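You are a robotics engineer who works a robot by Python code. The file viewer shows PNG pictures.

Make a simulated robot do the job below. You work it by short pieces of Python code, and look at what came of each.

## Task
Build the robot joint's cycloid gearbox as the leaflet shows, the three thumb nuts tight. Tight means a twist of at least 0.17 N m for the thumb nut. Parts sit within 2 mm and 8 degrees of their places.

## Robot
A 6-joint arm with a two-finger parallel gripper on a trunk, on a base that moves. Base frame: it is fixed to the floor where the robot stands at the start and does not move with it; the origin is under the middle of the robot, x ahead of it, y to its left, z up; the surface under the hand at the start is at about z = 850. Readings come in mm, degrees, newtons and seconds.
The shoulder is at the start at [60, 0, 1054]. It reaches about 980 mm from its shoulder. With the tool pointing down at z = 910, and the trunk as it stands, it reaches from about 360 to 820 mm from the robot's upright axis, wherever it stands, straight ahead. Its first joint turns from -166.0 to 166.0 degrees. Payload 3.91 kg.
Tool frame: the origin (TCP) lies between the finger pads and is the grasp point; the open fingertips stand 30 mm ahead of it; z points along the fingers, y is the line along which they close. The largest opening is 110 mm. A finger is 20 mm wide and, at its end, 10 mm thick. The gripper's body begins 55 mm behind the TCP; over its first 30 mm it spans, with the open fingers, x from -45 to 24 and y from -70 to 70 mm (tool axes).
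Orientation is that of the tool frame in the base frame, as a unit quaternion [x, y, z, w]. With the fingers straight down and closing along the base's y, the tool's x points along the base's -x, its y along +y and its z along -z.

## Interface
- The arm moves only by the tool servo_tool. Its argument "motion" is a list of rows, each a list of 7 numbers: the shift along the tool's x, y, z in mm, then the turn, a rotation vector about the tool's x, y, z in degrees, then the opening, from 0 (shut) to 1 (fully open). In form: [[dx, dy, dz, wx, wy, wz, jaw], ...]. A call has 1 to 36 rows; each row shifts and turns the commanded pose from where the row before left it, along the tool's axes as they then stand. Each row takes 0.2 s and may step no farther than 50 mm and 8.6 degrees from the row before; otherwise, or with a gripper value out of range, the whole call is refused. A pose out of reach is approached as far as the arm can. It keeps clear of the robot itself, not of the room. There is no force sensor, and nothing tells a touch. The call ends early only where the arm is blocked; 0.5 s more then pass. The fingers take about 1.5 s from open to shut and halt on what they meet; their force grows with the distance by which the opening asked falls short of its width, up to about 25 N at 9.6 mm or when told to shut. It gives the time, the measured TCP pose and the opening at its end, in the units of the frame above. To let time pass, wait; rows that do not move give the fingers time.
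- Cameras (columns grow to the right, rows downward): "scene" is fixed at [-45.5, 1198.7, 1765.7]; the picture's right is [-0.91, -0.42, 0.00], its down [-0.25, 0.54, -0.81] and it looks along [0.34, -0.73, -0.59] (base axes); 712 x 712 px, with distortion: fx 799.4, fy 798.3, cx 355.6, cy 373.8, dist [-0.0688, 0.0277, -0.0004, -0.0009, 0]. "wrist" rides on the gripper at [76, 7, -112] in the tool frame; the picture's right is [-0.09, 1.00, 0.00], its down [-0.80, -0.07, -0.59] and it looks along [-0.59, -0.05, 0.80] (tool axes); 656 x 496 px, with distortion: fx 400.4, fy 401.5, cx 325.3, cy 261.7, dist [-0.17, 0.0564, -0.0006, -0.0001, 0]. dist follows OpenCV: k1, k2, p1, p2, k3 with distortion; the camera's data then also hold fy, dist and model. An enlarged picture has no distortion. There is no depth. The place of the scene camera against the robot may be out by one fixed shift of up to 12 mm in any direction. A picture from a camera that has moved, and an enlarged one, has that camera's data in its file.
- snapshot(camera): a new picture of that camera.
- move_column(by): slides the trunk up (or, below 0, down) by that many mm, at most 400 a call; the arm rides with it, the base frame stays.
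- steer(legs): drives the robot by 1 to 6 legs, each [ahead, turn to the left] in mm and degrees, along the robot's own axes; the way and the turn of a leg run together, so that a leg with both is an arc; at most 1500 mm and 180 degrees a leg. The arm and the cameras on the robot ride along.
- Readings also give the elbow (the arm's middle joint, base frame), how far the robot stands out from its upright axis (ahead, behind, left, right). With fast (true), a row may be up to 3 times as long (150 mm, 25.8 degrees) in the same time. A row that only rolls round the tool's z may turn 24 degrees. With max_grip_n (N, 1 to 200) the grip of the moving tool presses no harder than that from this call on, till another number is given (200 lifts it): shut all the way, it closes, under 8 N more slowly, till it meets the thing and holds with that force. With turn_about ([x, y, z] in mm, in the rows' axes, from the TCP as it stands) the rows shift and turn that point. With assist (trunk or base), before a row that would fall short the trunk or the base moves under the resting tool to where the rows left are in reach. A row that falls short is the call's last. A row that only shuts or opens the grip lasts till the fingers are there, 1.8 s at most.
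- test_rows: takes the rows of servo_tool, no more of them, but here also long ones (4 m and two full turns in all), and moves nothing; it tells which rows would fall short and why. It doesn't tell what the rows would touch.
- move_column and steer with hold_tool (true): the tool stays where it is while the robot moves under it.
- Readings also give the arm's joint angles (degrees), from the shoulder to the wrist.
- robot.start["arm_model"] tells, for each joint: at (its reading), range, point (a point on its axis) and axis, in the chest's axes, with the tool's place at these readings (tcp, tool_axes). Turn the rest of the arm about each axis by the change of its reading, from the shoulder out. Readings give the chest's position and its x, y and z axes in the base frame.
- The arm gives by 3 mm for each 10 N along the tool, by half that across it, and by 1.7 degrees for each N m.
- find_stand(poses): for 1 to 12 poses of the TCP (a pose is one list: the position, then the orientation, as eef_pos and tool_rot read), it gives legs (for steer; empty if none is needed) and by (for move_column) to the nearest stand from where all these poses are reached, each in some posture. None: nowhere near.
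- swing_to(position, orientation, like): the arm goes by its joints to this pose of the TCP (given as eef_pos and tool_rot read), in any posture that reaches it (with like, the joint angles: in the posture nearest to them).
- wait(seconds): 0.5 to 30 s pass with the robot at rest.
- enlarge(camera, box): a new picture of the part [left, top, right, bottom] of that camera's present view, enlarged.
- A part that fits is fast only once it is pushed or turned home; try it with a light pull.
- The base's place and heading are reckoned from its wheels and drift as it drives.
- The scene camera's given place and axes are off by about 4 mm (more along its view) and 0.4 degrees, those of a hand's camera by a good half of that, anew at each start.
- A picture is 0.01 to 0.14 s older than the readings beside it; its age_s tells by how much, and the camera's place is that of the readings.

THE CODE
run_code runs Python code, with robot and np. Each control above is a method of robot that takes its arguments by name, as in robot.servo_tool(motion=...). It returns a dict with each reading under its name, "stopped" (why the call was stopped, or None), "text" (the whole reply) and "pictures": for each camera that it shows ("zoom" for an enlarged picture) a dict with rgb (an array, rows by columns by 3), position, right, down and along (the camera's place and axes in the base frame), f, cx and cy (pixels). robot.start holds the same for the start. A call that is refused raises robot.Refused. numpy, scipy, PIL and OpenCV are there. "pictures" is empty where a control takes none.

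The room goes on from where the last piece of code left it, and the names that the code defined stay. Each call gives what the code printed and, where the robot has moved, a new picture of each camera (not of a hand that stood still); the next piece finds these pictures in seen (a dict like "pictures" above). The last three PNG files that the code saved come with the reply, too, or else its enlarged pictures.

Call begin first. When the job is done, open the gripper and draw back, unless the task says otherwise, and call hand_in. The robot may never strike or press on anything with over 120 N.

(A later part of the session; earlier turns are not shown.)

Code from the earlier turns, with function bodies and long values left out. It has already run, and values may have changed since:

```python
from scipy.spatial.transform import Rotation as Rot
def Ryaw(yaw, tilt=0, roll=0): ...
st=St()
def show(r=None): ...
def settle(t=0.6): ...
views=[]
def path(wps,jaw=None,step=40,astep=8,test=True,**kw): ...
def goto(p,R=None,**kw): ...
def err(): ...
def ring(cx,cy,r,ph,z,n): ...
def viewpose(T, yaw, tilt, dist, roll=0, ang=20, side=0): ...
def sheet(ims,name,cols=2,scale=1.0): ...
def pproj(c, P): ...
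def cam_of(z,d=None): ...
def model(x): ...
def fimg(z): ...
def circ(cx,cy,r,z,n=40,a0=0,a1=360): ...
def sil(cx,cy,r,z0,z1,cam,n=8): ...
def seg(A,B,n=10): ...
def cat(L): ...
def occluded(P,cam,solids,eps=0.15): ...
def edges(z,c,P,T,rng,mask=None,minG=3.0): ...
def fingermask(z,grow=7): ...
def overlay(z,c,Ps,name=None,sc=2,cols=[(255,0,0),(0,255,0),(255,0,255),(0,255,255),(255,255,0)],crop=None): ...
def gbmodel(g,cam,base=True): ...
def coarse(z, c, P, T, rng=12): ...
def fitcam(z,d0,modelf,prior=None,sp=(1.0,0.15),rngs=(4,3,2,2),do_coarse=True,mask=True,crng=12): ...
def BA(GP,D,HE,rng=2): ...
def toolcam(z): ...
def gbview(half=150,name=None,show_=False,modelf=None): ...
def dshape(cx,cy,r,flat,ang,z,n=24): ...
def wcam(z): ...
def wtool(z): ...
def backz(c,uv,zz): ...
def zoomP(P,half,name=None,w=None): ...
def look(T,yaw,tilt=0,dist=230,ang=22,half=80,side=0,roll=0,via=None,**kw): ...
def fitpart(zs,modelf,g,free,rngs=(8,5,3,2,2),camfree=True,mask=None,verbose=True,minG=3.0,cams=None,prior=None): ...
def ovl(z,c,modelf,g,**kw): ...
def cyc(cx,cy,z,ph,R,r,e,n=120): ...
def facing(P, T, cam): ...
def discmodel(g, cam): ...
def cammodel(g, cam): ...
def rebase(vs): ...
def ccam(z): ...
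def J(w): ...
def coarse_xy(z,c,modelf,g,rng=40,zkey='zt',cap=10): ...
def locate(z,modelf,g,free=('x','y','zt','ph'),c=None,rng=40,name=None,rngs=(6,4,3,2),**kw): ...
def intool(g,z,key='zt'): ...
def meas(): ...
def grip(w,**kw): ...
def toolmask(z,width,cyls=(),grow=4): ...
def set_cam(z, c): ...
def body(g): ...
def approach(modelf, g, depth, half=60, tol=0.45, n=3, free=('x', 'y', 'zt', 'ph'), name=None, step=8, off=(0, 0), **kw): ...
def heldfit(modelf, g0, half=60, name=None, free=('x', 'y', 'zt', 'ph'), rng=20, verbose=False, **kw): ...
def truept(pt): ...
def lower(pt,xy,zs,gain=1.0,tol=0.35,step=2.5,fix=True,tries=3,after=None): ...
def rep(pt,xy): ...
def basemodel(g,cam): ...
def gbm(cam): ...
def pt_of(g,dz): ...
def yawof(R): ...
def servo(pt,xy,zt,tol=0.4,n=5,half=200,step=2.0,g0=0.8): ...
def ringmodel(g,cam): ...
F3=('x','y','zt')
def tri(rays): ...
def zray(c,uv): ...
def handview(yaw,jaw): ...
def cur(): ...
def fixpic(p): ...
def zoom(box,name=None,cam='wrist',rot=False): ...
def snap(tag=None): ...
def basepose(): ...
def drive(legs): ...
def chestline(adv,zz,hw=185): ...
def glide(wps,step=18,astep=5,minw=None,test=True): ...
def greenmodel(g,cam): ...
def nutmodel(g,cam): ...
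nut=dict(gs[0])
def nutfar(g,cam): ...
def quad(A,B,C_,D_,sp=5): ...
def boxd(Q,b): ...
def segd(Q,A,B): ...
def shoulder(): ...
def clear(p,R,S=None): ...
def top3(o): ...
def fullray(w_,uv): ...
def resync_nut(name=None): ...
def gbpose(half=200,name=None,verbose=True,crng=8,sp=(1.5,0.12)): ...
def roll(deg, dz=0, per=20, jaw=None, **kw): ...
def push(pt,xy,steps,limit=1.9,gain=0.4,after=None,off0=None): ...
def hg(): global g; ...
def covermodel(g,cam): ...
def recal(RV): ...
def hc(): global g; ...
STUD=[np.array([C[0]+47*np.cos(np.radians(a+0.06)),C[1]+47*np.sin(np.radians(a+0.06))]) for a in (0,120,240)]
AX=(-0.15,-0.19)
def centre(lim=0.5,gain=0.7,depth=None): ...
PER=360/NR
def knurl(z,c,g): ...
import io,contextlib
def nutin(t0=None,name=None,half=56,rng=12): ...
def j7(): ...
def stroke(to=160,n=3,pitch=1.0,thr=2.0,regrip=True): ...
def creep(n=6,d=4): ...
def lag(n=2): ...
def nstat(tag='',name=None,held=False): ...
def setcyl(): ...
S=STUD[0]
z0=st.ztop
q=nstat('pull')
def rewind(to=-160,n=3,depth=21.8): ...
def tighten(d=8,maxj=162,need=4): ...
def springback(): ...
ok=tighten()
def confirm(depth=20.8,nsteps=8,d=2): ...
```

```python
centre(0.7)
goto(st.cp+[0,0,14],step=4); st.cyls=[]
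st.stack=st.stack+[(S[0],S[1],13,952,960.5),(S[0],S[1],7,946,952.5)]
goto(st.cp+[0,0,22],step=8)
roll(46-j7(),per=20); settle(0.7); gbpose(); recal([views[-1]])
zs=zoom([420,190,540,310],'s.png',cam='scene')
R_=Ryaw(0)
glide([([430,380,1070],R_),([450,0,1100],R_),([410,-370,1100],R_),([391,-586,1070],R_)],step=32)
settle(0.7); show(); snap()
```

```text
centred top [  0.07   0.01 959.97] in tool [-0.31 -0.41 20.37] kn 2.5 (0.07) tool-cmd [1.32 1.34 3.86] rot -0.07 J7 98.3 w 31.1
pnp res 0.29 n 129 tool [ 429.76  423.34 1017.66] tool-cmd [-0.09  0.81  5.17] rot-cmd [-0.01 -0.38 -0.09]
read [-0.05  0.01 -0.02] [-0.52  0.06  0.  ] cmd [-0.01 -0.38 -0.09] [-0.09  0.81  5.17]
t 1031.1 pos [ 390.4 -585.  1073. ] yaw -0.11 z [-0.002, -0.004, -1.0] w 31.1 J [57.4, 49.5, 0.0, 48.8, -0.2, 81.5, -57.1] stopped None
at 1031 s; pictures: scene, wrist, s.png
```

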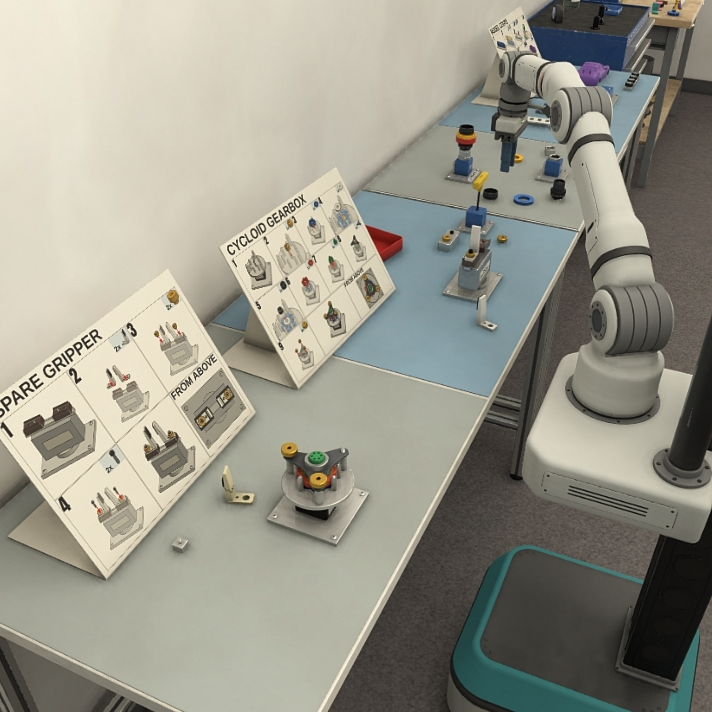

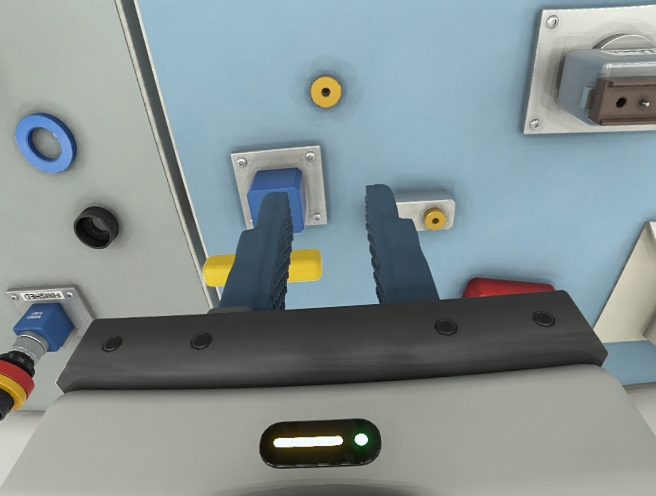

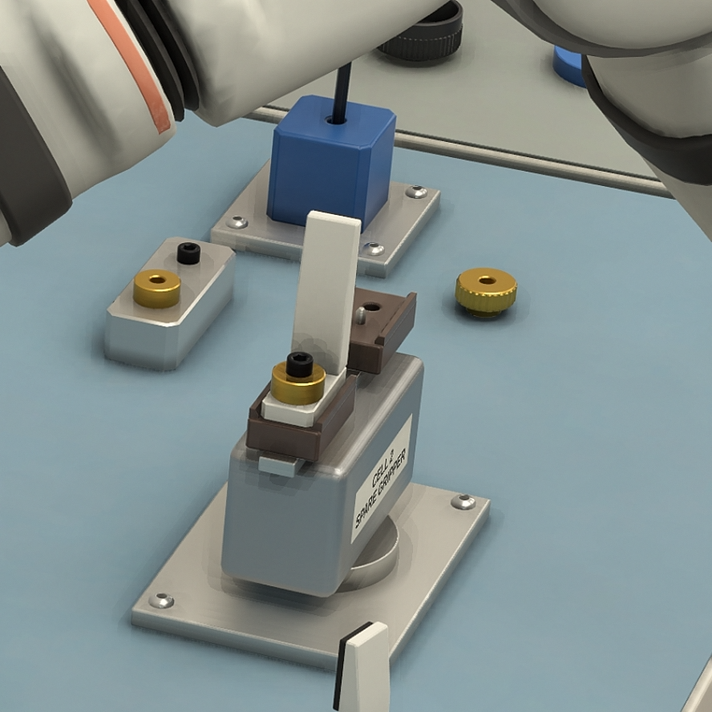

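```python
w=views[-1]
z=zoom([180,50,460,300],'z.png')
for k in ('tcp','R','cp','cR','J'): z[k]=w[k]
c=ccam(z); H,W=z['rgb'].shape[:2]
im=z['rgb'].astype(int); m=(im[...,0]>170)&(im[...,1]>150)&(im[...,2]<110)
ys,xs=np.nonzero(m&(np.arange(H)[:,None]>H*0.72)&(np.arange(W)[None]<W*0.6))
for zz in (960,980,1000,1020):
    print(zz,[np.round(backz(c,np.array([u,v],float),zz),0) for u,v in ((xs.min(),ys[xs==xs.min()].mean()),(xs.max(),ys[xs==xs.max()].mean()))])
g=dict(nut); g.update(x=391,y=-586,zt=863)
z=zoomP(body(g),50); g=locate(z,nutmodel,g,free=('x','y'),name='n.png',rng=60); print(g)
sc=robot.snapshot(camera='scene')['pictures']['scene']
for zz in (960,980,1000,1020):
    d=np.array(sc['along'])+np.array(sc['right'])*(481-sc['cx'])/sc['f']+np.array(sc['down'])*(180-sc['cy'])/sc['f']; p=np.array(sc['position']); print(zz,p+d*(zz-p[2])/d[2])
```

```text
960 [array([ 478., -685.,  960.]), array([ 483., -598.,  960.])]
980 [array([ 463., -676.,  980.]), array([ 468., -596.,  980.])]
1000 [array([ 449., -667., 1000.]), array([ 453., -595., 1000.])]
1020 [array([ 434., -658., 1020.]), array([ 438., -593., 1020.])]
{'x': 382.93, 'y': -586.31} res [0.42] [140] ds 
{'x': 382.92750269534844, 'y': -586.3104126260299, 'zt': 863, 'ph': 0, 'r': 11.77, 'rh': 3.38, 'c2': 0.49652353629007495}
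960 [ 481.59 -695.86  960.  ]
980 [ 468.51 -648.83  980.  ]
1000 [ 455.42 -601.8  1000.  ]
1020 [ 442.34 -554.77 1020.  ]
at 1031 s; pictures: z.png, n.png
```

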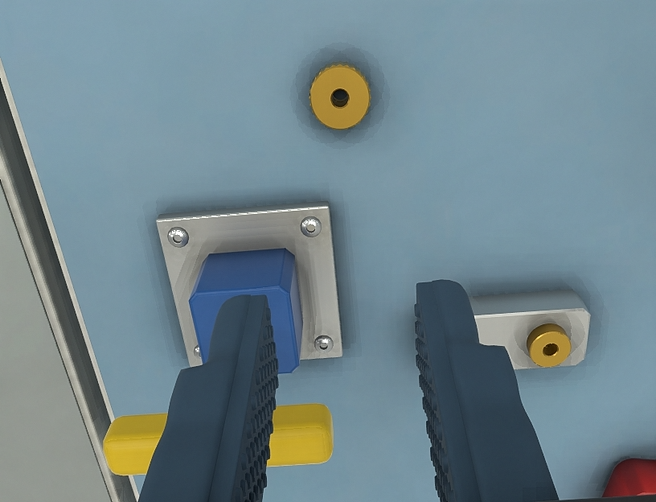

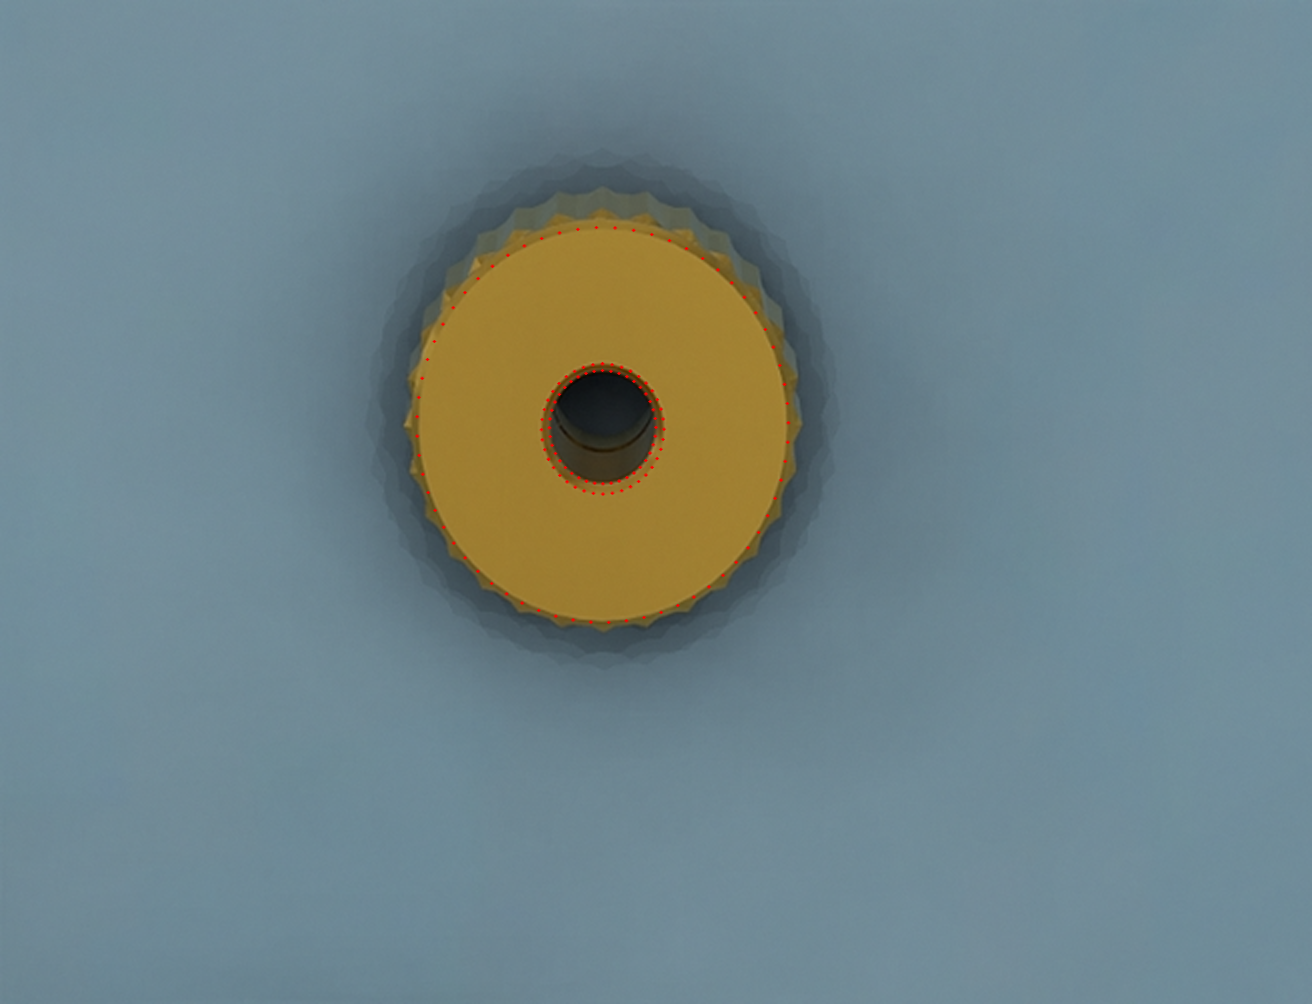

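```python
grip(38)
glide([([381,-586,1020],R_),([381,-586,950],R_)],step=14); settle(0.6); show()
snap(); z=zoomP(body(g),60); g=locate(z,nutmodel,g,free=('x','y'),rng=40); print(g)
zs=zoom([440,130,560,250],'s.png',cam='scene')
```

```text
t 1035.1 pos [ 379.2 -584.   952.9] yaw -0.11 z [-0.002, -0.004, -1.0] w 38.2 J [58.1, 52.9, 0.0, 61.2, -0.3, 65.7, -57.7] stopped None
{'x': 382.04, 'y': -586.97} res [0.8] [129] ds 
{'x': 382.0413851839085, 'y': -586.966820062653, 'zt': 863, 'ph': 0, 'r': 11.77, 'rh': 3.38, 'c2': 0.49652353629007495}
at 1035 s; pictures: scene, wrist, s.png
```

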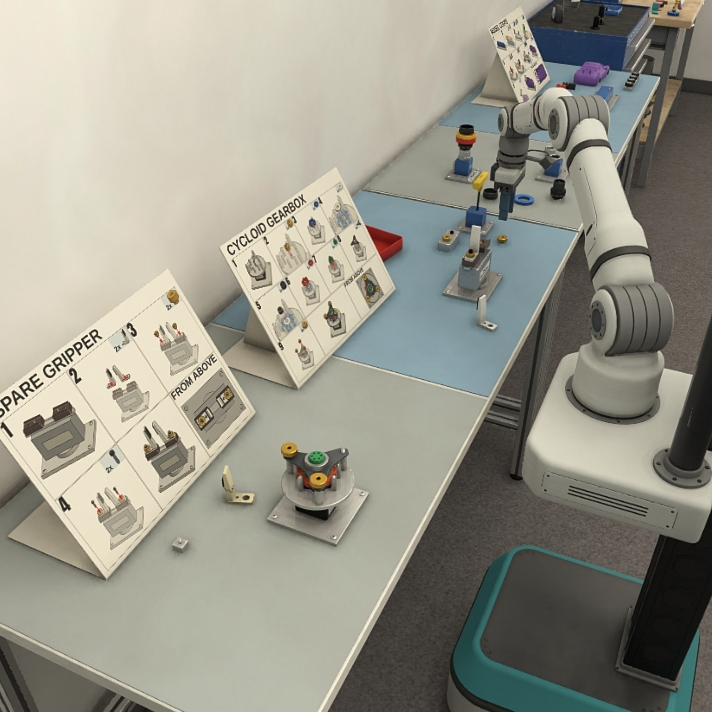

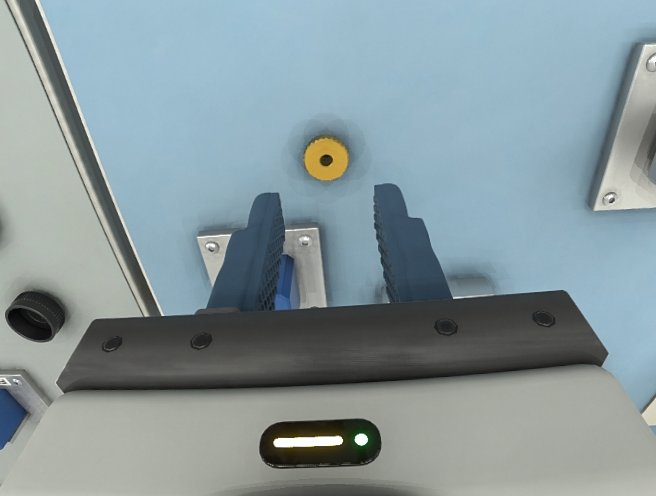

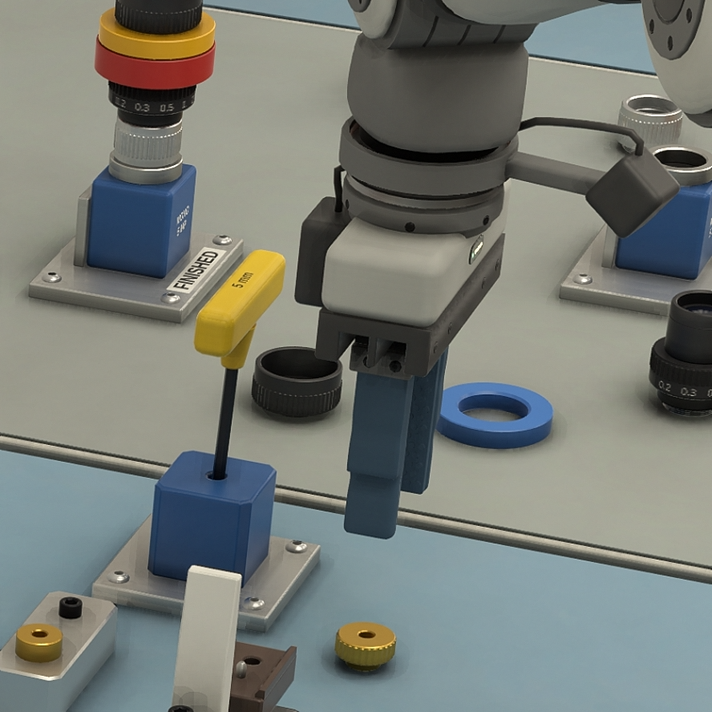

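```python
g=locate(z,nutmodel,g,free=F3,rng=0); print(g)
g,z=approach(nutmodel,g,50,free=F3,n=1,off=AX)
g,z=approach(nutmodel,g,32,free=F3,n=1,off=AX,step=6)
g,z=approach(nutmodel,g,21.8,free=F3,n=3,off=AX,step=4,name='n.png',tol=0.45); show(); print(g)
zs=zoom([440,150,560,270],'s.png',cam='scene')
```

```text
{'x': 383.2, 'y': -587.02, 'zt': 860.16} res [0.11] [129] ds 
{'x': 383.2021875123342, 'y': -587.0212058638521, 'zt': 860.1589542919419, 'ph': 0, 'r': 11.77, 'rh': 3.38, 'c2': 0.49652353629007495}
{'x': 382.82, 'y': -587.7, 'zt': 860.01} res [0.1] [127] ds 
 off by [ 0.38 -0.68  0.15]
{'x': 383.47, 'y': -587.3, 'zt': 860.65} res [0.15] [128] ds 
 off by [-0.65  0.4  -0.64]
{'x': 384.39, 'y': -587.49, 'zt': 861.35} res [0.15] [129] ds 
 off by [-0.92 -0.18 -0.7 ]
{'x': 383.9, 'y': -587.15, 'zt': 861.33} res [0.13] [128] ds 
 off by [0.49 0.34 0.02]
{'x': 383.81, 'y': -587.69, 'zt': 860.39} res [0.15] [130] ds 
 off by [ 0.08 -0.54  0.94]
t 1043.1 pos [ 381.9 -586.2  885.3] yaw -0.11 z [-0.002, -0.004, -1.0] w 38.2 J [58.0, 57.7, 0.0, 62.6, -0.3, 59.5, -57.5] stopped None
{'x': 383.8146549536371, 'y': -587.6868653639505, 'zt': 860.3927255168567, 'ph': 0, 'r': 11.77, 'rh': 3.38, 'c2': 0.49652353629007495}
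at 1043 s; pictures: scene, wrist, n.png, s.png
```

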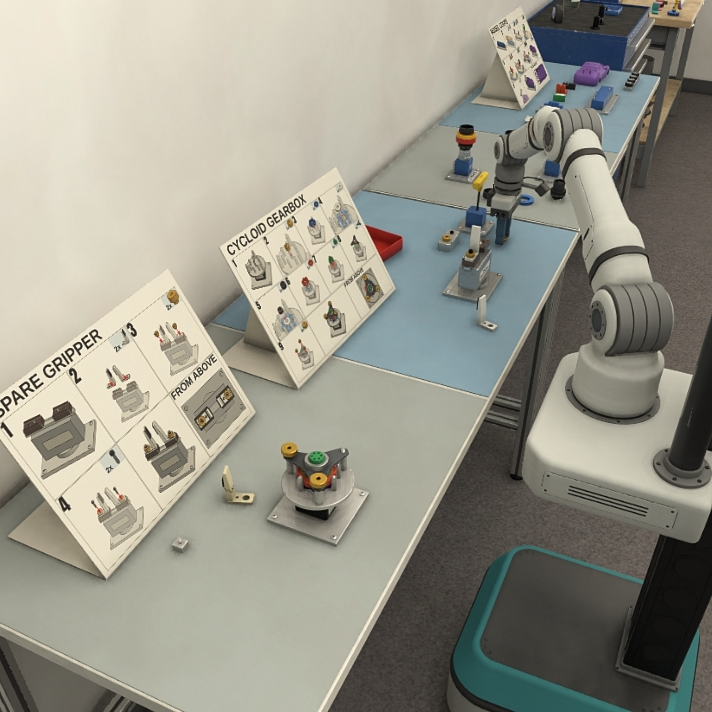

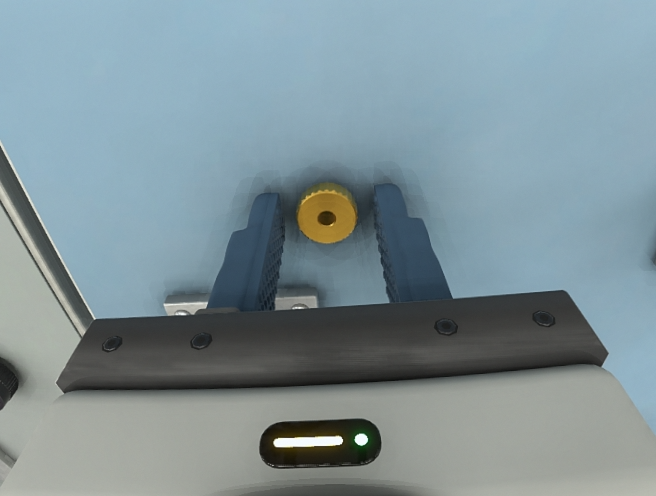

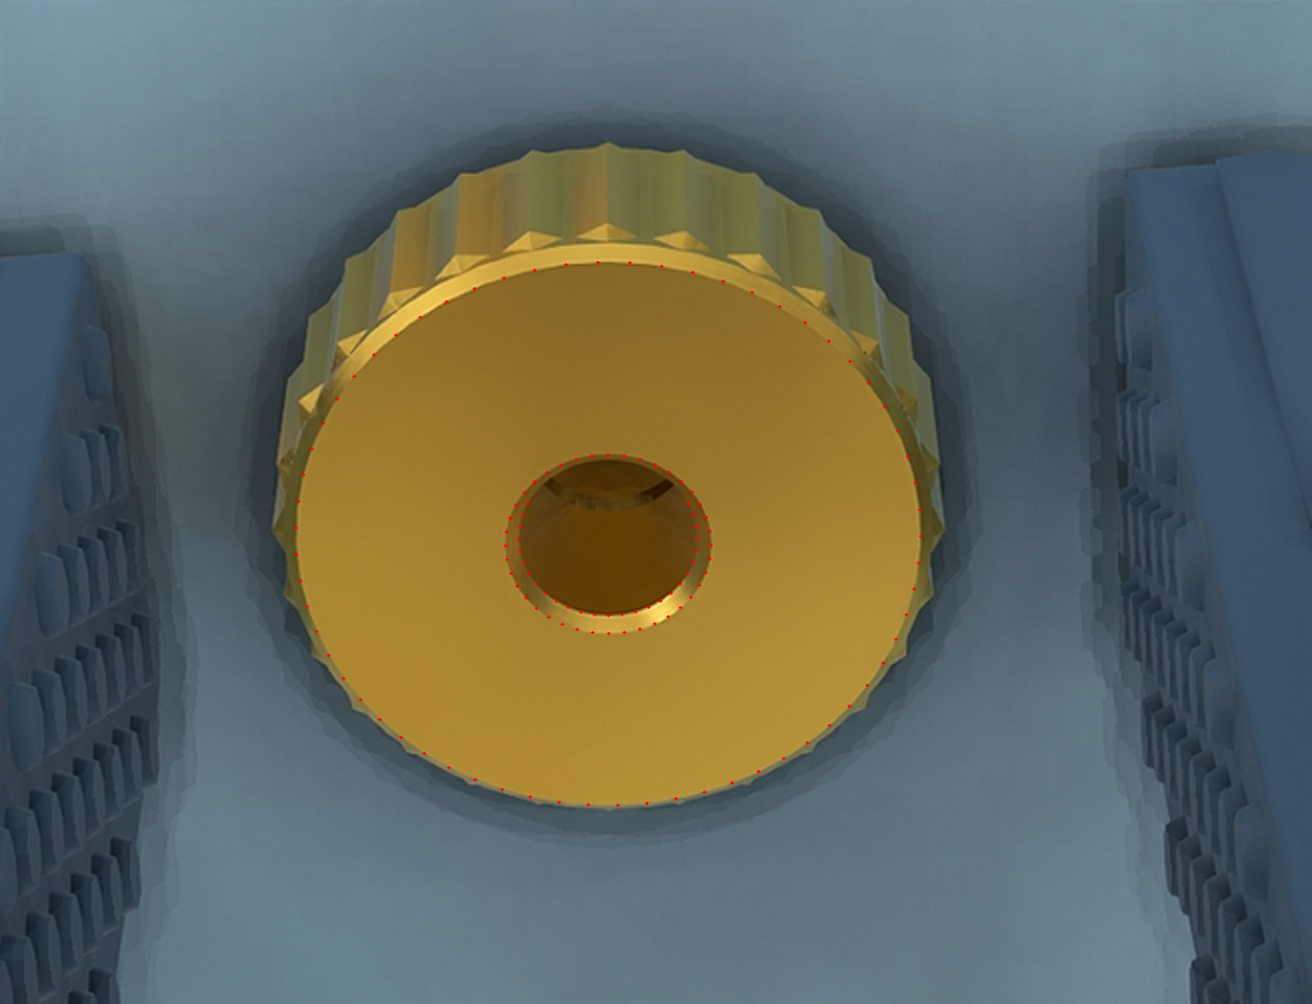

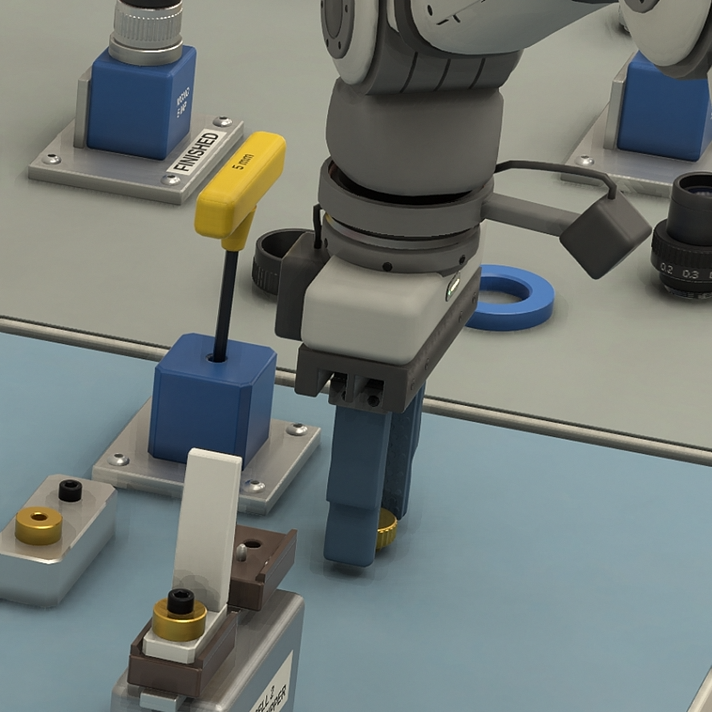

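```python
g['pose']=(st.cp.copy(),st.cR.copy())
grip(28); grip(0); settle(0.5); show()
goto(st.cp+[0,0,15],step=3); settle(0.6)
g=heldfit(nutmodel,g,free=F3,name='n.png'); st.nt=pt_of(g,0); setcyl()
assert st.r['width']>22 and abs(st.nt[0])<1.3
S=STUD[2]; R_=Ryaw(0)
glide([([381,-586,960],R_),([378,-586,1075],R_)],step=14,minw=21)
glide([([400,-480,1090],R_),([430,-250,1090],R_),([440,0,1070],R_),([400,250,1040],R_),([S[0],S[1],1018],R_)],step=16,minw=21)
settle(0.6); show(); gbpose(name='gb.png'); print(nutin())
```

```text
t 1045.2 pos [ 382.1 -586.3  884.8] yaw -0.11 z [-0.002, -0.004, -1.0] w 23.6 J [58.0, 57.8, 0.0, 62.5, -0.3, 59.5, -57.5] stopped None
held: in tool [ 0.11 -0.07 22.1 ] moved [ 0.18  0.66 -0.64] turned 0.00 w 23.6
t 1066.3 pos [ 358.4  382.7 1020.2] yaw -0.11 z [-0.002, -0.004, -1.0] w 23.6 J [-47.2, 23.6, 0.0, 103.0, -0.1, 53.7, 47.6] stopped None
pnp res 0.16 n 200 tool [ 360.61  381.24 1019.46] tool-cmd [ 0.08 -1.26  1.46] rot-cmd [-0.26  0.16  0.03]
(array([-0.02, -0.09, 22.33]), np.float64(8.052965720051114), np.float64(0.07749667811944028))
at 1066 s; pictures: scene, wrist, n.png, gb.png
```

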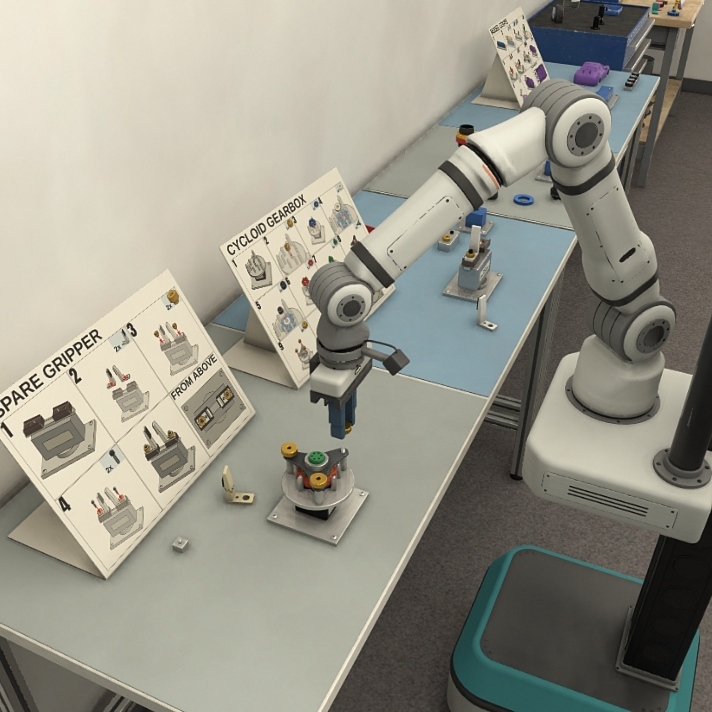

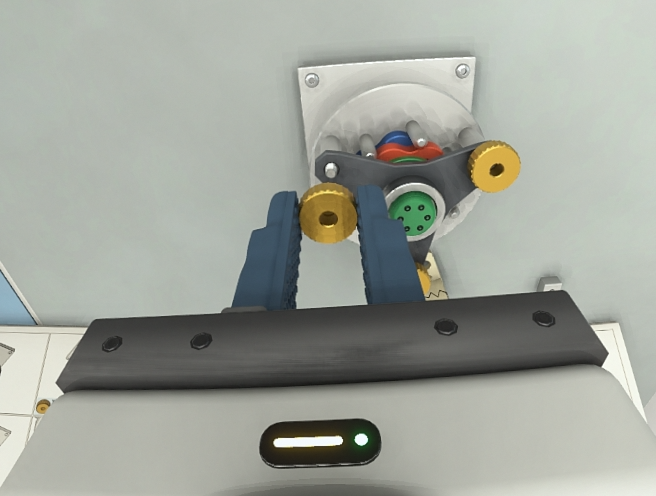

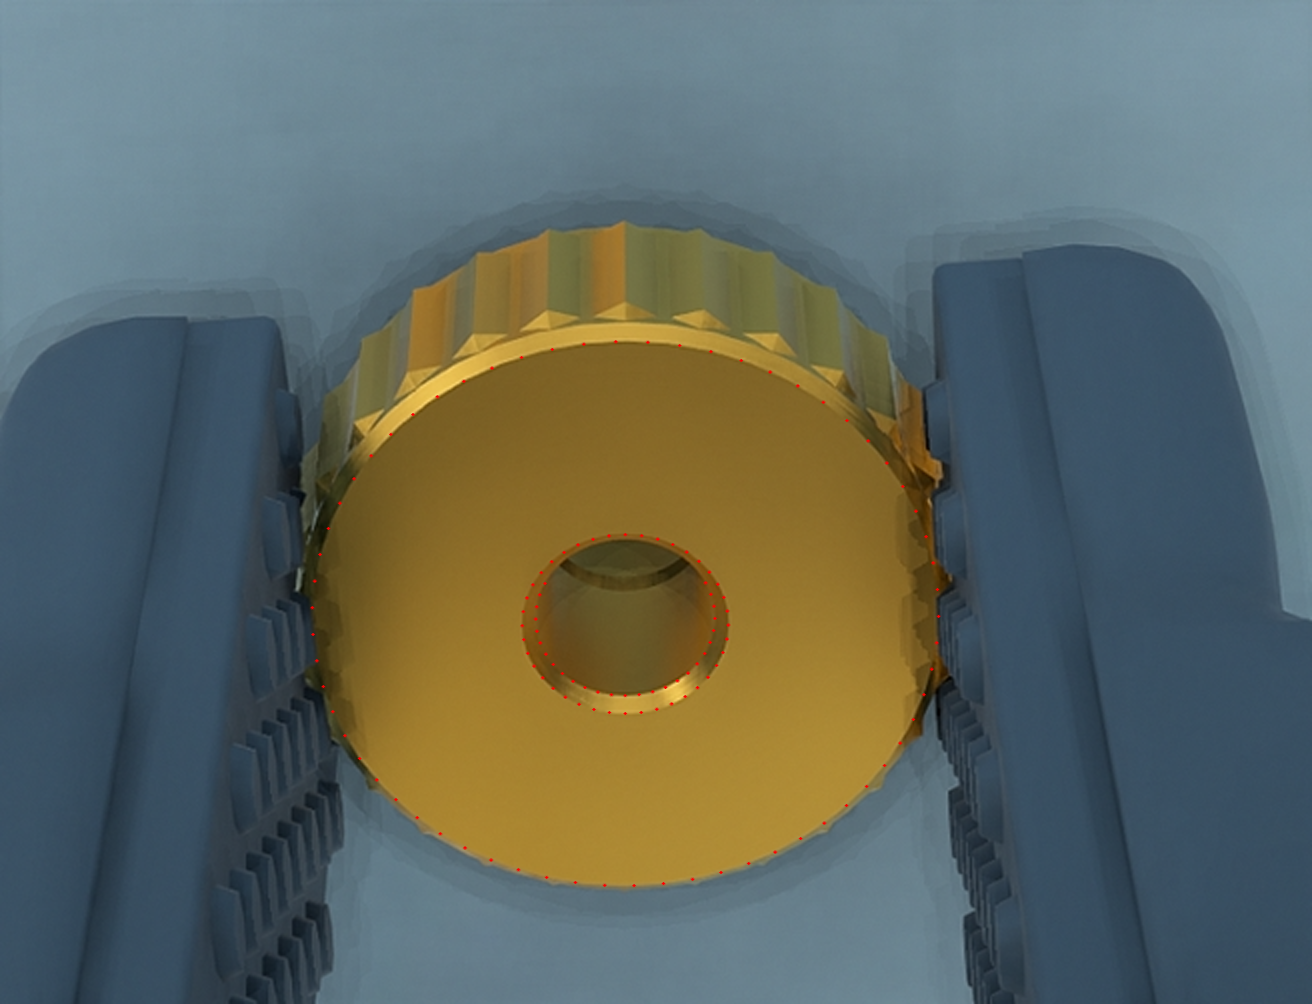

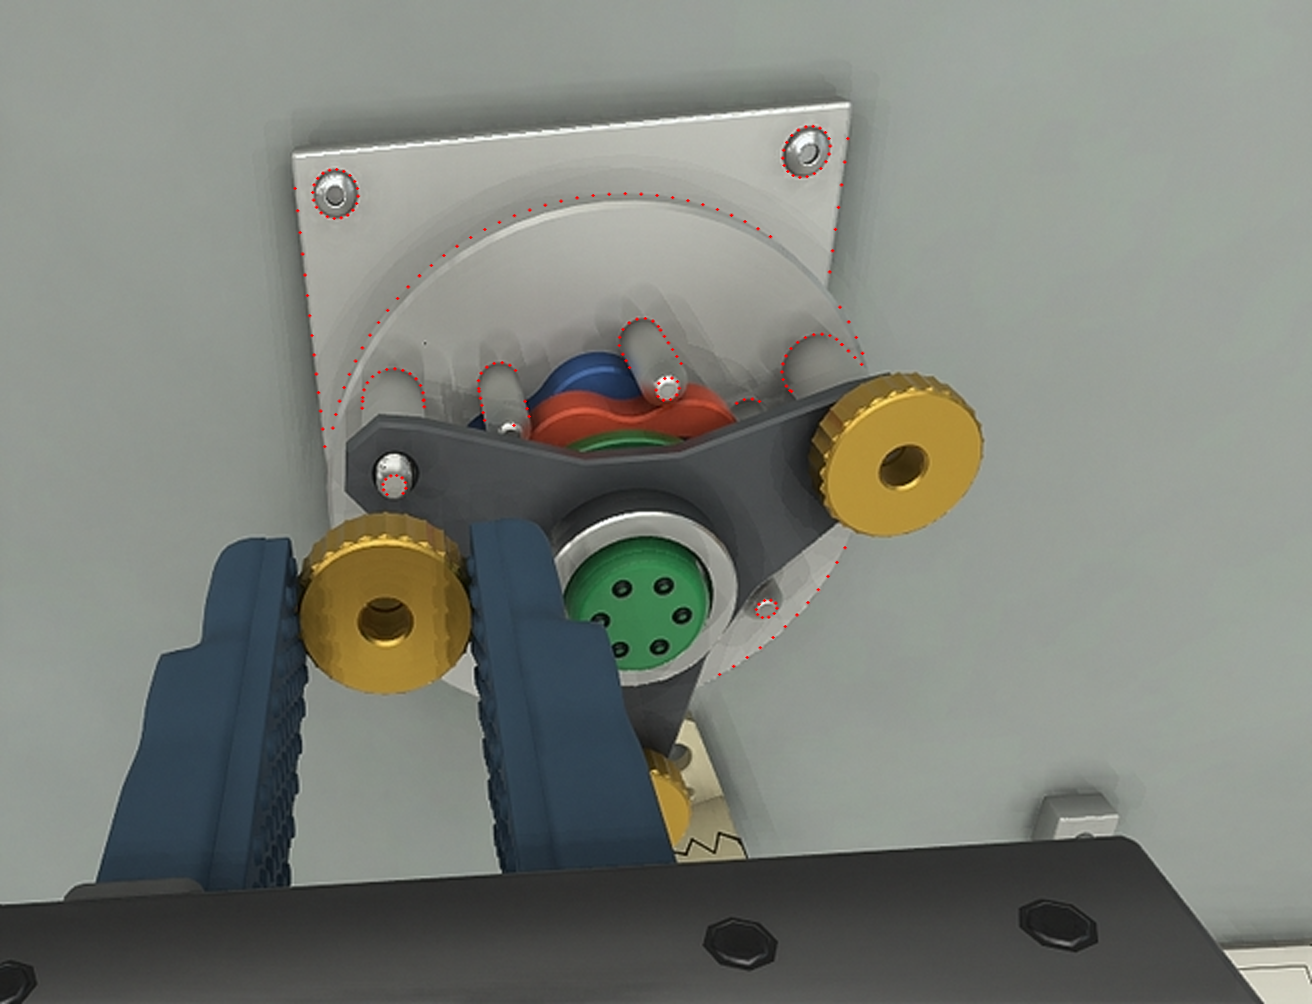

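```python
pt=st.nt+[0,0,14]
servo(pt,S,968,tol=0.7,n=1,step=5)
roll(-160-j7(),per=14); settle(0.6); gbpose(name='gb.png'); print(nutin()); pt=st.nt+[0,0,14]; rep(pt,S)
servo(pt,S,957,tol=0.6,n=2,step=4)
print(servo(pt,S,953.6,tol=0.5,n=4))
assert np.hypot(*(truept(pt)[:2]-S))<1.1
res=push(pt,S,[1.2,1,1,1,1,1,1,1],limit=1.5); print(res)
q=nstat('on',held=True)
assert not res and abs(q[2]-964.2)<0.8 and np.hypot(q[0],q[1])<0.5
goto(st.cp+[0,0,0.3],step=1)
for k in range(4):
    roll(80,dz=0.2,per=13); settle(0.5); nstat(k)
```

```text
at [  0.51   1.34 966.04] tool-cmd [ 0.56  0.37 -0.5 ] [-47.3, 25.2, 0.0, 103.5, -0.1, 51.6, 47.8]
pnp res 0.25 n 137 tool [ 361.87  382.71 1002.61] tool-cmd [ 1.35 -1.01 -0.27] rot-cmd [-0.25  0.1   0.1 ]
(array([-0.  , -0.09, 22.32]), np.float64(8.110651717837598), np.float64(0.0761393651394968))
at [  1.24   0.13 966.29] tool-cmd [ 1.35 -1.01 -0.27] [-47.2, 25.1, 0.0, 103.6, -0.1, 51.5, -160.2]
at [  0.28  -0.34 956.74] tool-cmd [ 1.39 -1.39 -0.52] [-47.3, 25.8, 0.0, 104.3, -0.1, 50.2, -160.1]
at [ -0.5   -0.05 952.93] tool-cmd [ 0.82 -1.36 -1.19] [-47.3, 26.0, 0.0, 104.6, -0.1, 49.7, -160.0]
at [ -0.38   0.05 953.63] tool-cmd [ 0.67 -1.28 -0.96] [-47.3, 26.0, 0.0, 104.5, -0.1, 49.8, -160.0]
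True
at [  0.56   1.02 953.18] tool-cmd [ 1.47 -0.3  -0.21] [-47.3, 26.2, 0.0, 104.3, -0.1, 49.8, -160.0]
at [  0.21  -0.15 952.6 ] tool-cmd [ 1.32 -1.07  0.21] [-47.3, 26.1, 0.0, 104.5, -0.1, 49.7, -160.1]
at [  0.05  -0.11 950.56] tool-cmd [ 1.22 -1.05 -0.82] [-47.4, 26.2, 0.0, 104.7, -0.3, 49.4, -159.9]
at [  0.09  -0.12 950.64] tool-cmd [ 1.3  -1.07  0.25] [-47.4, 26.3, 0.0, 104.5, -0.3, 49.5, -159.9]
at [  0.08  -0.15 950.69] tool-cmd [ 1.32 -1.22  1.3 ] [-47.3, 26.3, 0.0, 104.6, -0.2, 49.4, -160.0]
resisted
False
on top [ -0.    -0.16 964.23] in tool [-0.13 -0.08 22.79] kn 7.9 (0.07) tool-cmd [ 1.32 -1.23  1.31] rot 0.03 J7 -160.0 w 23.6
0 top [ -0.    -0.16 964.03] in tool [ 0.03 -0.07 22.56] kn 7.9 (0.08) tool-cmd [ 1.17 -1.22  0.78] rot 0.29 J7 -80.4 w 23.4
1 top [ -0.21  -0.09 963.97] in tool [ 0.12 -0.07 22.4 ] kn 7.7 (0.08) tool-cmd [ 1.12 -1.06  0.76] rot 0.01 J7 -0.4 w 23.4
2 top [ -0.01   0.11 963.47] in tool [ 0.   -0.11 22.52] kn 7.3 (0.08) tool-cmd [ 1.28 -0.85  0.58] rot -0.02 J7 79.8 w 23.4
pnp res 0.34 n 89 tool [360.81 382.66 986.54] tool-cmd [ 1.43 -0.98  1.34] rot-cmd [-0.27  0.3   0.02]
3 top [ -0.02  -0.09 963.74] in tool [-0.21 -0.12 22.8 ] kn 7.2 (0.07) tool-cmd [ 1.43 -0.98  1.34] rot 0.02 J7 159.8 w 23.4
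at 1091 s; pictures: scene, wrist, gb.png
```

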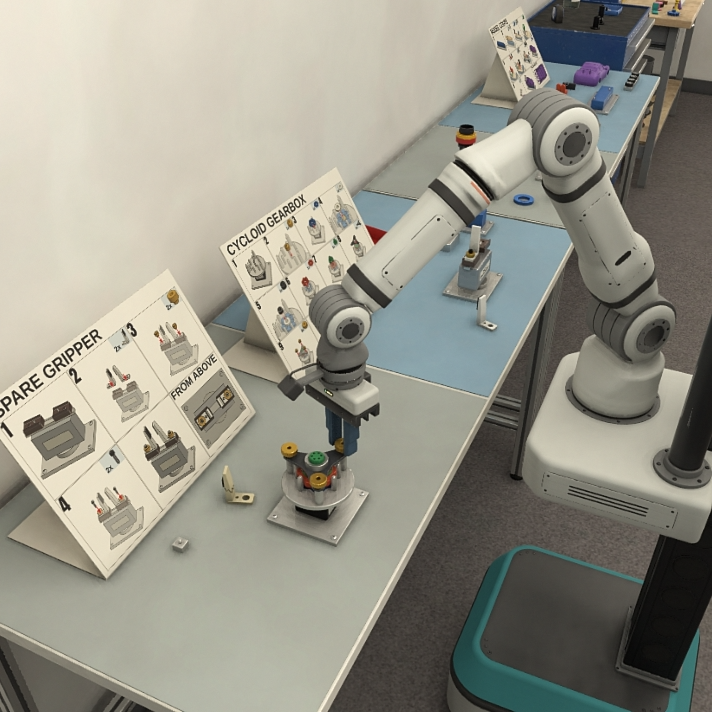

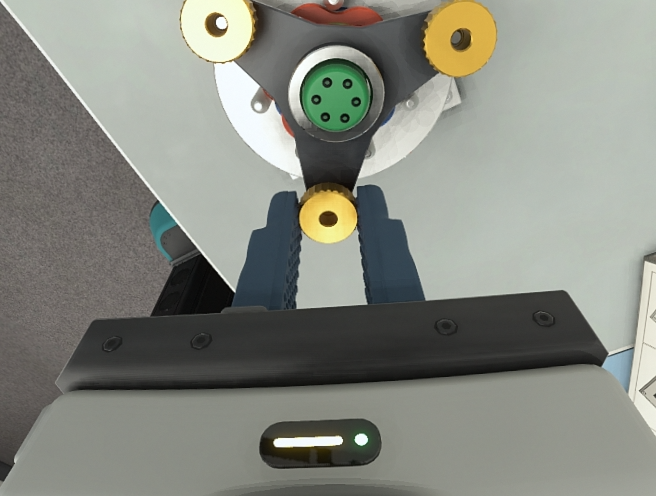

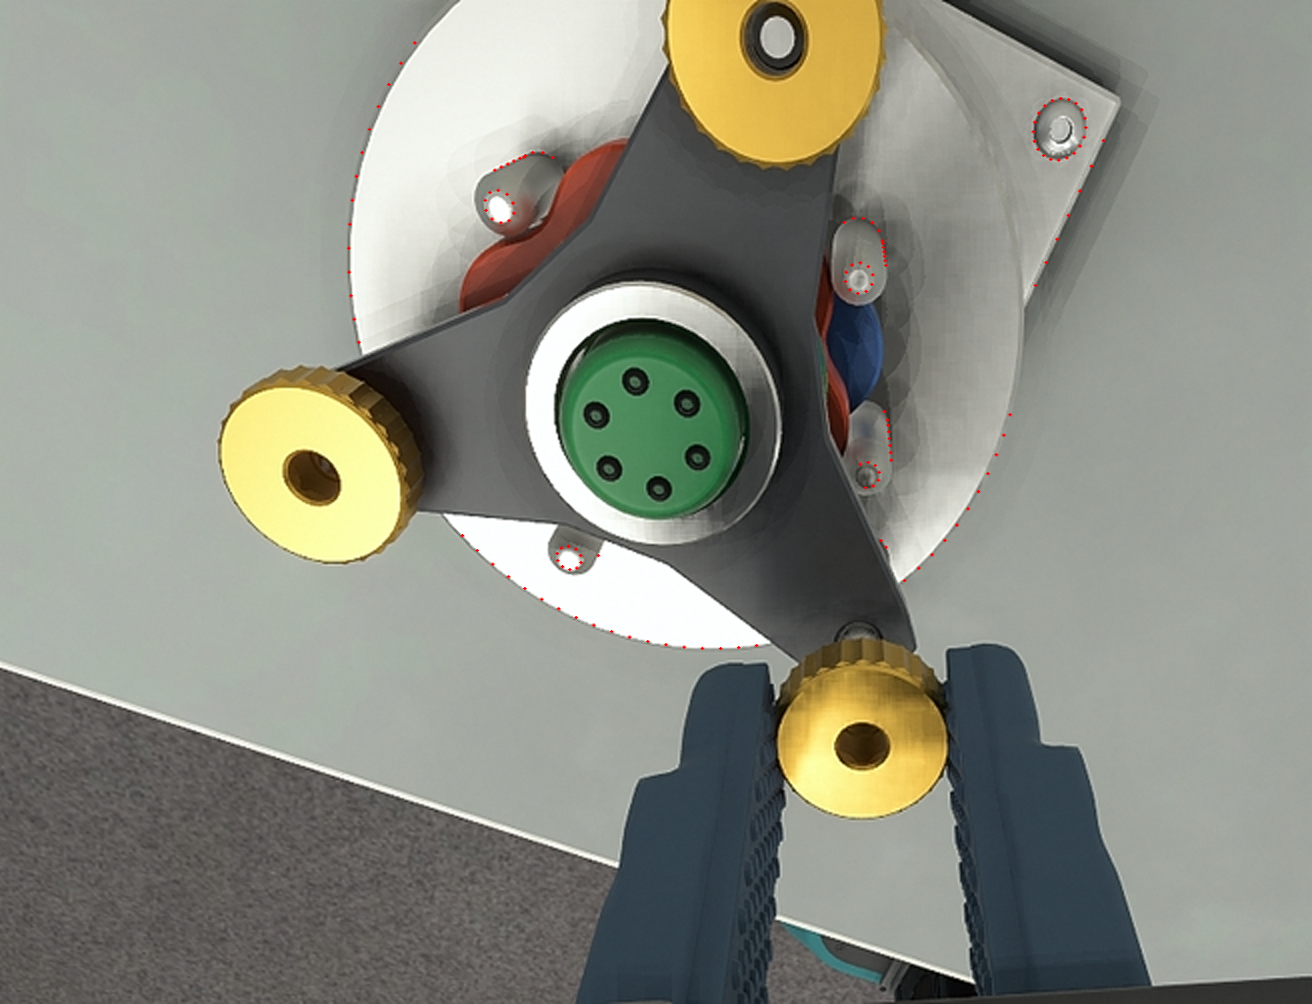

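```python
z0=st.ztop; p0=st.r['eef_pos'][2]
goto(st.cp+[0,0,3.6],step=1); settle(0.5); q=nstat('pull'); print(p0,st.r['eef_pos'][2])
goto(st.cp+[0,0,-2],step=1); settle(0.5); nstat('back')
assert q[2]-z0<0.6
for i in range(3):
    rewind()
    if not stroke(n=3,thr=2.5): break
```

```text
pull top [ -0.01  -0.05 963.77] in tool [-0.24 -0.13 22.83] kn 7.1 (0.07) tool-cmd [ 1.49 -0.87 -2.2 ] rot 0.13 J7 159.7 w 23.4
985.9 985.9
back top [ -0.02  -0.11 963.61] in tool [-0.28 -0.12 22.88] kn 7.1 (0.07) tool-cmd [ 1.49 -0.86 -0.32] rot 0.13 J7 159.8 w 23.4
open top [ -0.04   0.11 964.01] in tool [-0.94  0.62 23.42] kn 7.3 (0.07) tool-cmd [0.84 0.17 0.62] rot 0.06 J7 160.1 w 31.5
  centred top [ -0.01   0.05 963.9 ] in tool [-0.34 -0.14 23.24] kn 7.3 (0.07) tool-cmd [1.05 0.   0.33] rot 0.08 J7 160.0 w 31.5
rewind top [  0.02   0.04 963.09] in tool [ 0.27  0.53 24.62] kn 3.3 (0.08) tool-cmd [ 1.08 -0.89  0.91] rot 0.11 J7 53.1 w 31.5
rewind top [ -0.07  -0.26 963.8 ] in tool [ 0.76 -0.32 23.87] kn 12.6 (0.08) tool-cmd [0.34 0.18 0.87] rot 0.08 J7 -53.2 w 31.5
rewind top [  0.06  -0.06 963.32] in tool [-0.61 -0.29 23.99] kn 8.5 (0.08) tool-cmd [ 1.58 -0.31  0.5 ] rot 0.00 J7 -159.9 w 31.5
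  centred top [  0.13  -0.03 963.4 ] in tool [ 0.35 -1.18 23.47] kn 8.6 (0.08) tool-cmd [ 1.53 -1.41  1.61] rot 0.03 J7 -159.9 w 31.5
grip top [  0.1   -0.05 963.39] in tool [ 0.25 -0.07 23.31] kn 8.5 (0.08) tool-cmd [ 1.1  -0.45  1.43] rot -0.00 J7 -160.0 w 23.7
turn top [ -0.04  -0.07 963.15] in tool [ 0.22 -0.07 23.28] kn 9.3 (0.08) tool-cmd [ 1.06 -0.24  1.45] rot 0.07 J7 -53.7 w 23.4
turn top [  0.01   0.06 962.52] in tool [ 0.2  -0.09 23.28] kn 9.6 (0.08) tool-cmd [ 1.38 -0.23  1.12] rot -0.03 J7 53.1 w 23.4
turn top [  0.1    0.03 963.17] in tool [ 0.15 -0.07 23.31] kn 10.0 (0.07) tool-cmd [ 1.33 -0.43  2.1 ] rot 0.11 J7 159.7 w 23.4
open top [  0.09   0.1  963.21] in tool [ 0.82  0.58 23.07] kn 9.9 (0.08) tool-cmd [ 0.48 -0.73  1.9 ] rot 0.09 J7 159.7 w 31.4
  centred top [  0.06   0.06 963.02] in tool [-0.29 -0.3  22.74] kn 9.8 (0.07) tool-cmd [ 0.92 -0.5   1.38] rot 0.08 J7 159.7 w 31.4
rewind top [ -0.     0.09 962.35] in tool [ 0.48  0.63 23.59] kn 5.9 (0.08) tool-cmd [ 0.84 -1.18  1.56] rot 0.18 J7 53.3 w 31.4
  centred top [  0.01   0.08 962.26] in tool [-0.03 -0.37 23.48] kn 5.9 (0.08) tool-cmd [ 0.82 -0.76  1.36] rot 0.16 J7 53.4 w 31.4
rewind top [ -0.11  -0.22 962.74] in tool [ 0.48  0.72 22.03] kn 2.5 (0.08) tool-cmd [ 1.34 -0.91  0.38] rot 0.28 J7 -53.6 w 31.4
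  centred top [ -0.08  -0.14 962.66] in tool [ 0.54  0.8  22.88] kn 2.5 (0.08) tool-cmd [ 1.99 -0.18  1.16] rot 0.29 J7 -53.6 w 31.4
rewind top [  0.17  -0.05 962.61] in tool [-0.02  0.6  23.01] kn 11.5 (0.08) tool-cmd [ 1.26 -0.27  1.24] rot -0.06 J7 -159.6 w 31.4
  centred top [  0.11   0.   962.45] in tool [-0.15 -0.44 21.94] kn 11.6 (0.08) tool-cmd [ 1.45 -0.62  0.86] rot -0.11 J7 -159.7 w 31.4
grip top [  0.1   -0.03 962.43] in tool [ 0.76 -0.09 21.72] kn 11.6 (0.08) tool-cmd [ 0.47 -0.78  0.62] rot -0.12 J7 -159.6 w 23.0
turn top [ -0.06  -0.04 962.17] in tool [ 0.74 -0.09 21.72] kn 11.8 (0.08) tool-cmd [0.72 0.26 0.66] rot -0.29 J7 -53.1 w 23.0
turn top [ -0.09   0.03 961.74] in tool [ 0.82 -0.1  21.62] kn 11.6 (0.08) tool-cmd [ 1.77 -0.29  0.41] rot -0.12 J7 53.3 w 23.0
turn top [  0.04  -0.03 962.12] in tool [ 0.59 -0.07 21.91] kn 11.8 (0.07) tool-cmd [ 0.9  -0.84  1.39] rot -0.25 J7 160.3 w 23.0
open top [ -0.1    0.01 962.01] in tool [-0.24  0.67 23.79] kn 11.6 (0.07) tool-cmd [0.39 0.3  3.15] rot -0.35 J7 160.4 w 30.8
  centred top [ -0.05   0.05 962.11] in tool [ 0.36 -0.29 23.11] kn 11.4 (0.07) tool-cmd [ 0.57 -0.3   2.58] rot -0.31 J7 160.2 w 30.8
rewind top [ -0.22   0.1  961.69] in tool [ 1.3  -0.21 22.88] kn 7.0 (0.08) tool-cmd [1.64 0.24 1.92] rot -0.09 J7 53.1 w 30.8
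  centred top [ -0.2    0.05 961.62] in tool [ 0.41  0.19 23.83] kn 7.1 (0.08) tool-cmd [ 1.75 -0.2   2.8 ] rot -0.13 J7 53.1 w 30.8
rewind top [ -0.1   -0.15 961.72] in tool [-1.09 -0.63 23.  ] kn 3.4 (0.08) tool-cmd [ 1.04 -1.37  2.09] rot -0.02 J7 -53.7 w 30.8
  centred top [ -0.08  -0.21 961.84] in tool [-0.04 -0.8  22.84] kn 3.5 (0.08) tool-cmd [ 0.51 -1.16  2.03] rot -0.04 J7 -53.5 w 30.8
rewind top [  0.02  -0.09 961.38] in tool [-0.02  0.56 23.86] kn 12.1 (0.08) tool-cmd [ 1.09 -0.35  2.59] rot -0.09 J7 -160.1 w 30.8
  centred top [  0.05  -0.06 961.54] in tool [ 0.55  0.13 22.67] kn 12.1 (0.08) tool-cmd [ 0.49 -0.55  3.  ] rot -0.17 J7 -160.1 w 30.8
grip top [  0.02  -0.08 961.5 ] in tool [ 0.46 -0.05 22.47] kn 12.2 (0.08) tool-cmd [ 0.63 -0.7   2.77] rot -0.17 J7 -160.1 w 23.6
turn top [ -0.06  -0.02 961.31] in tool [ 0.42 -0.09 22.53] kn 12.4 (0.08) tool-cmd [ 0.82 -0.08  2.93] rot -0.36 J7 -53.6 w 23.6
turn top [ -0.01   0.03 960.77] in tool [ 0.45 -0.09 22.5 ] kn 11.8 (0.08) tool-cmd [ 1.45 -0.32  2.66] rot -0.28 J7 53.2 w 23.3
turn top [  0.02  -0.02 961.27] in tool [ 0.33 -0.1  22.66] kn 11.8 (0.07) tool-cmd [ 1.07 -0.76  3.61] rot -0.05 J7 159.5 w 23.3
at 1152 s; pictures: scene, wrist, 3354_zoom.png, 3358_zoom.png, 3360_zoom.png
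```

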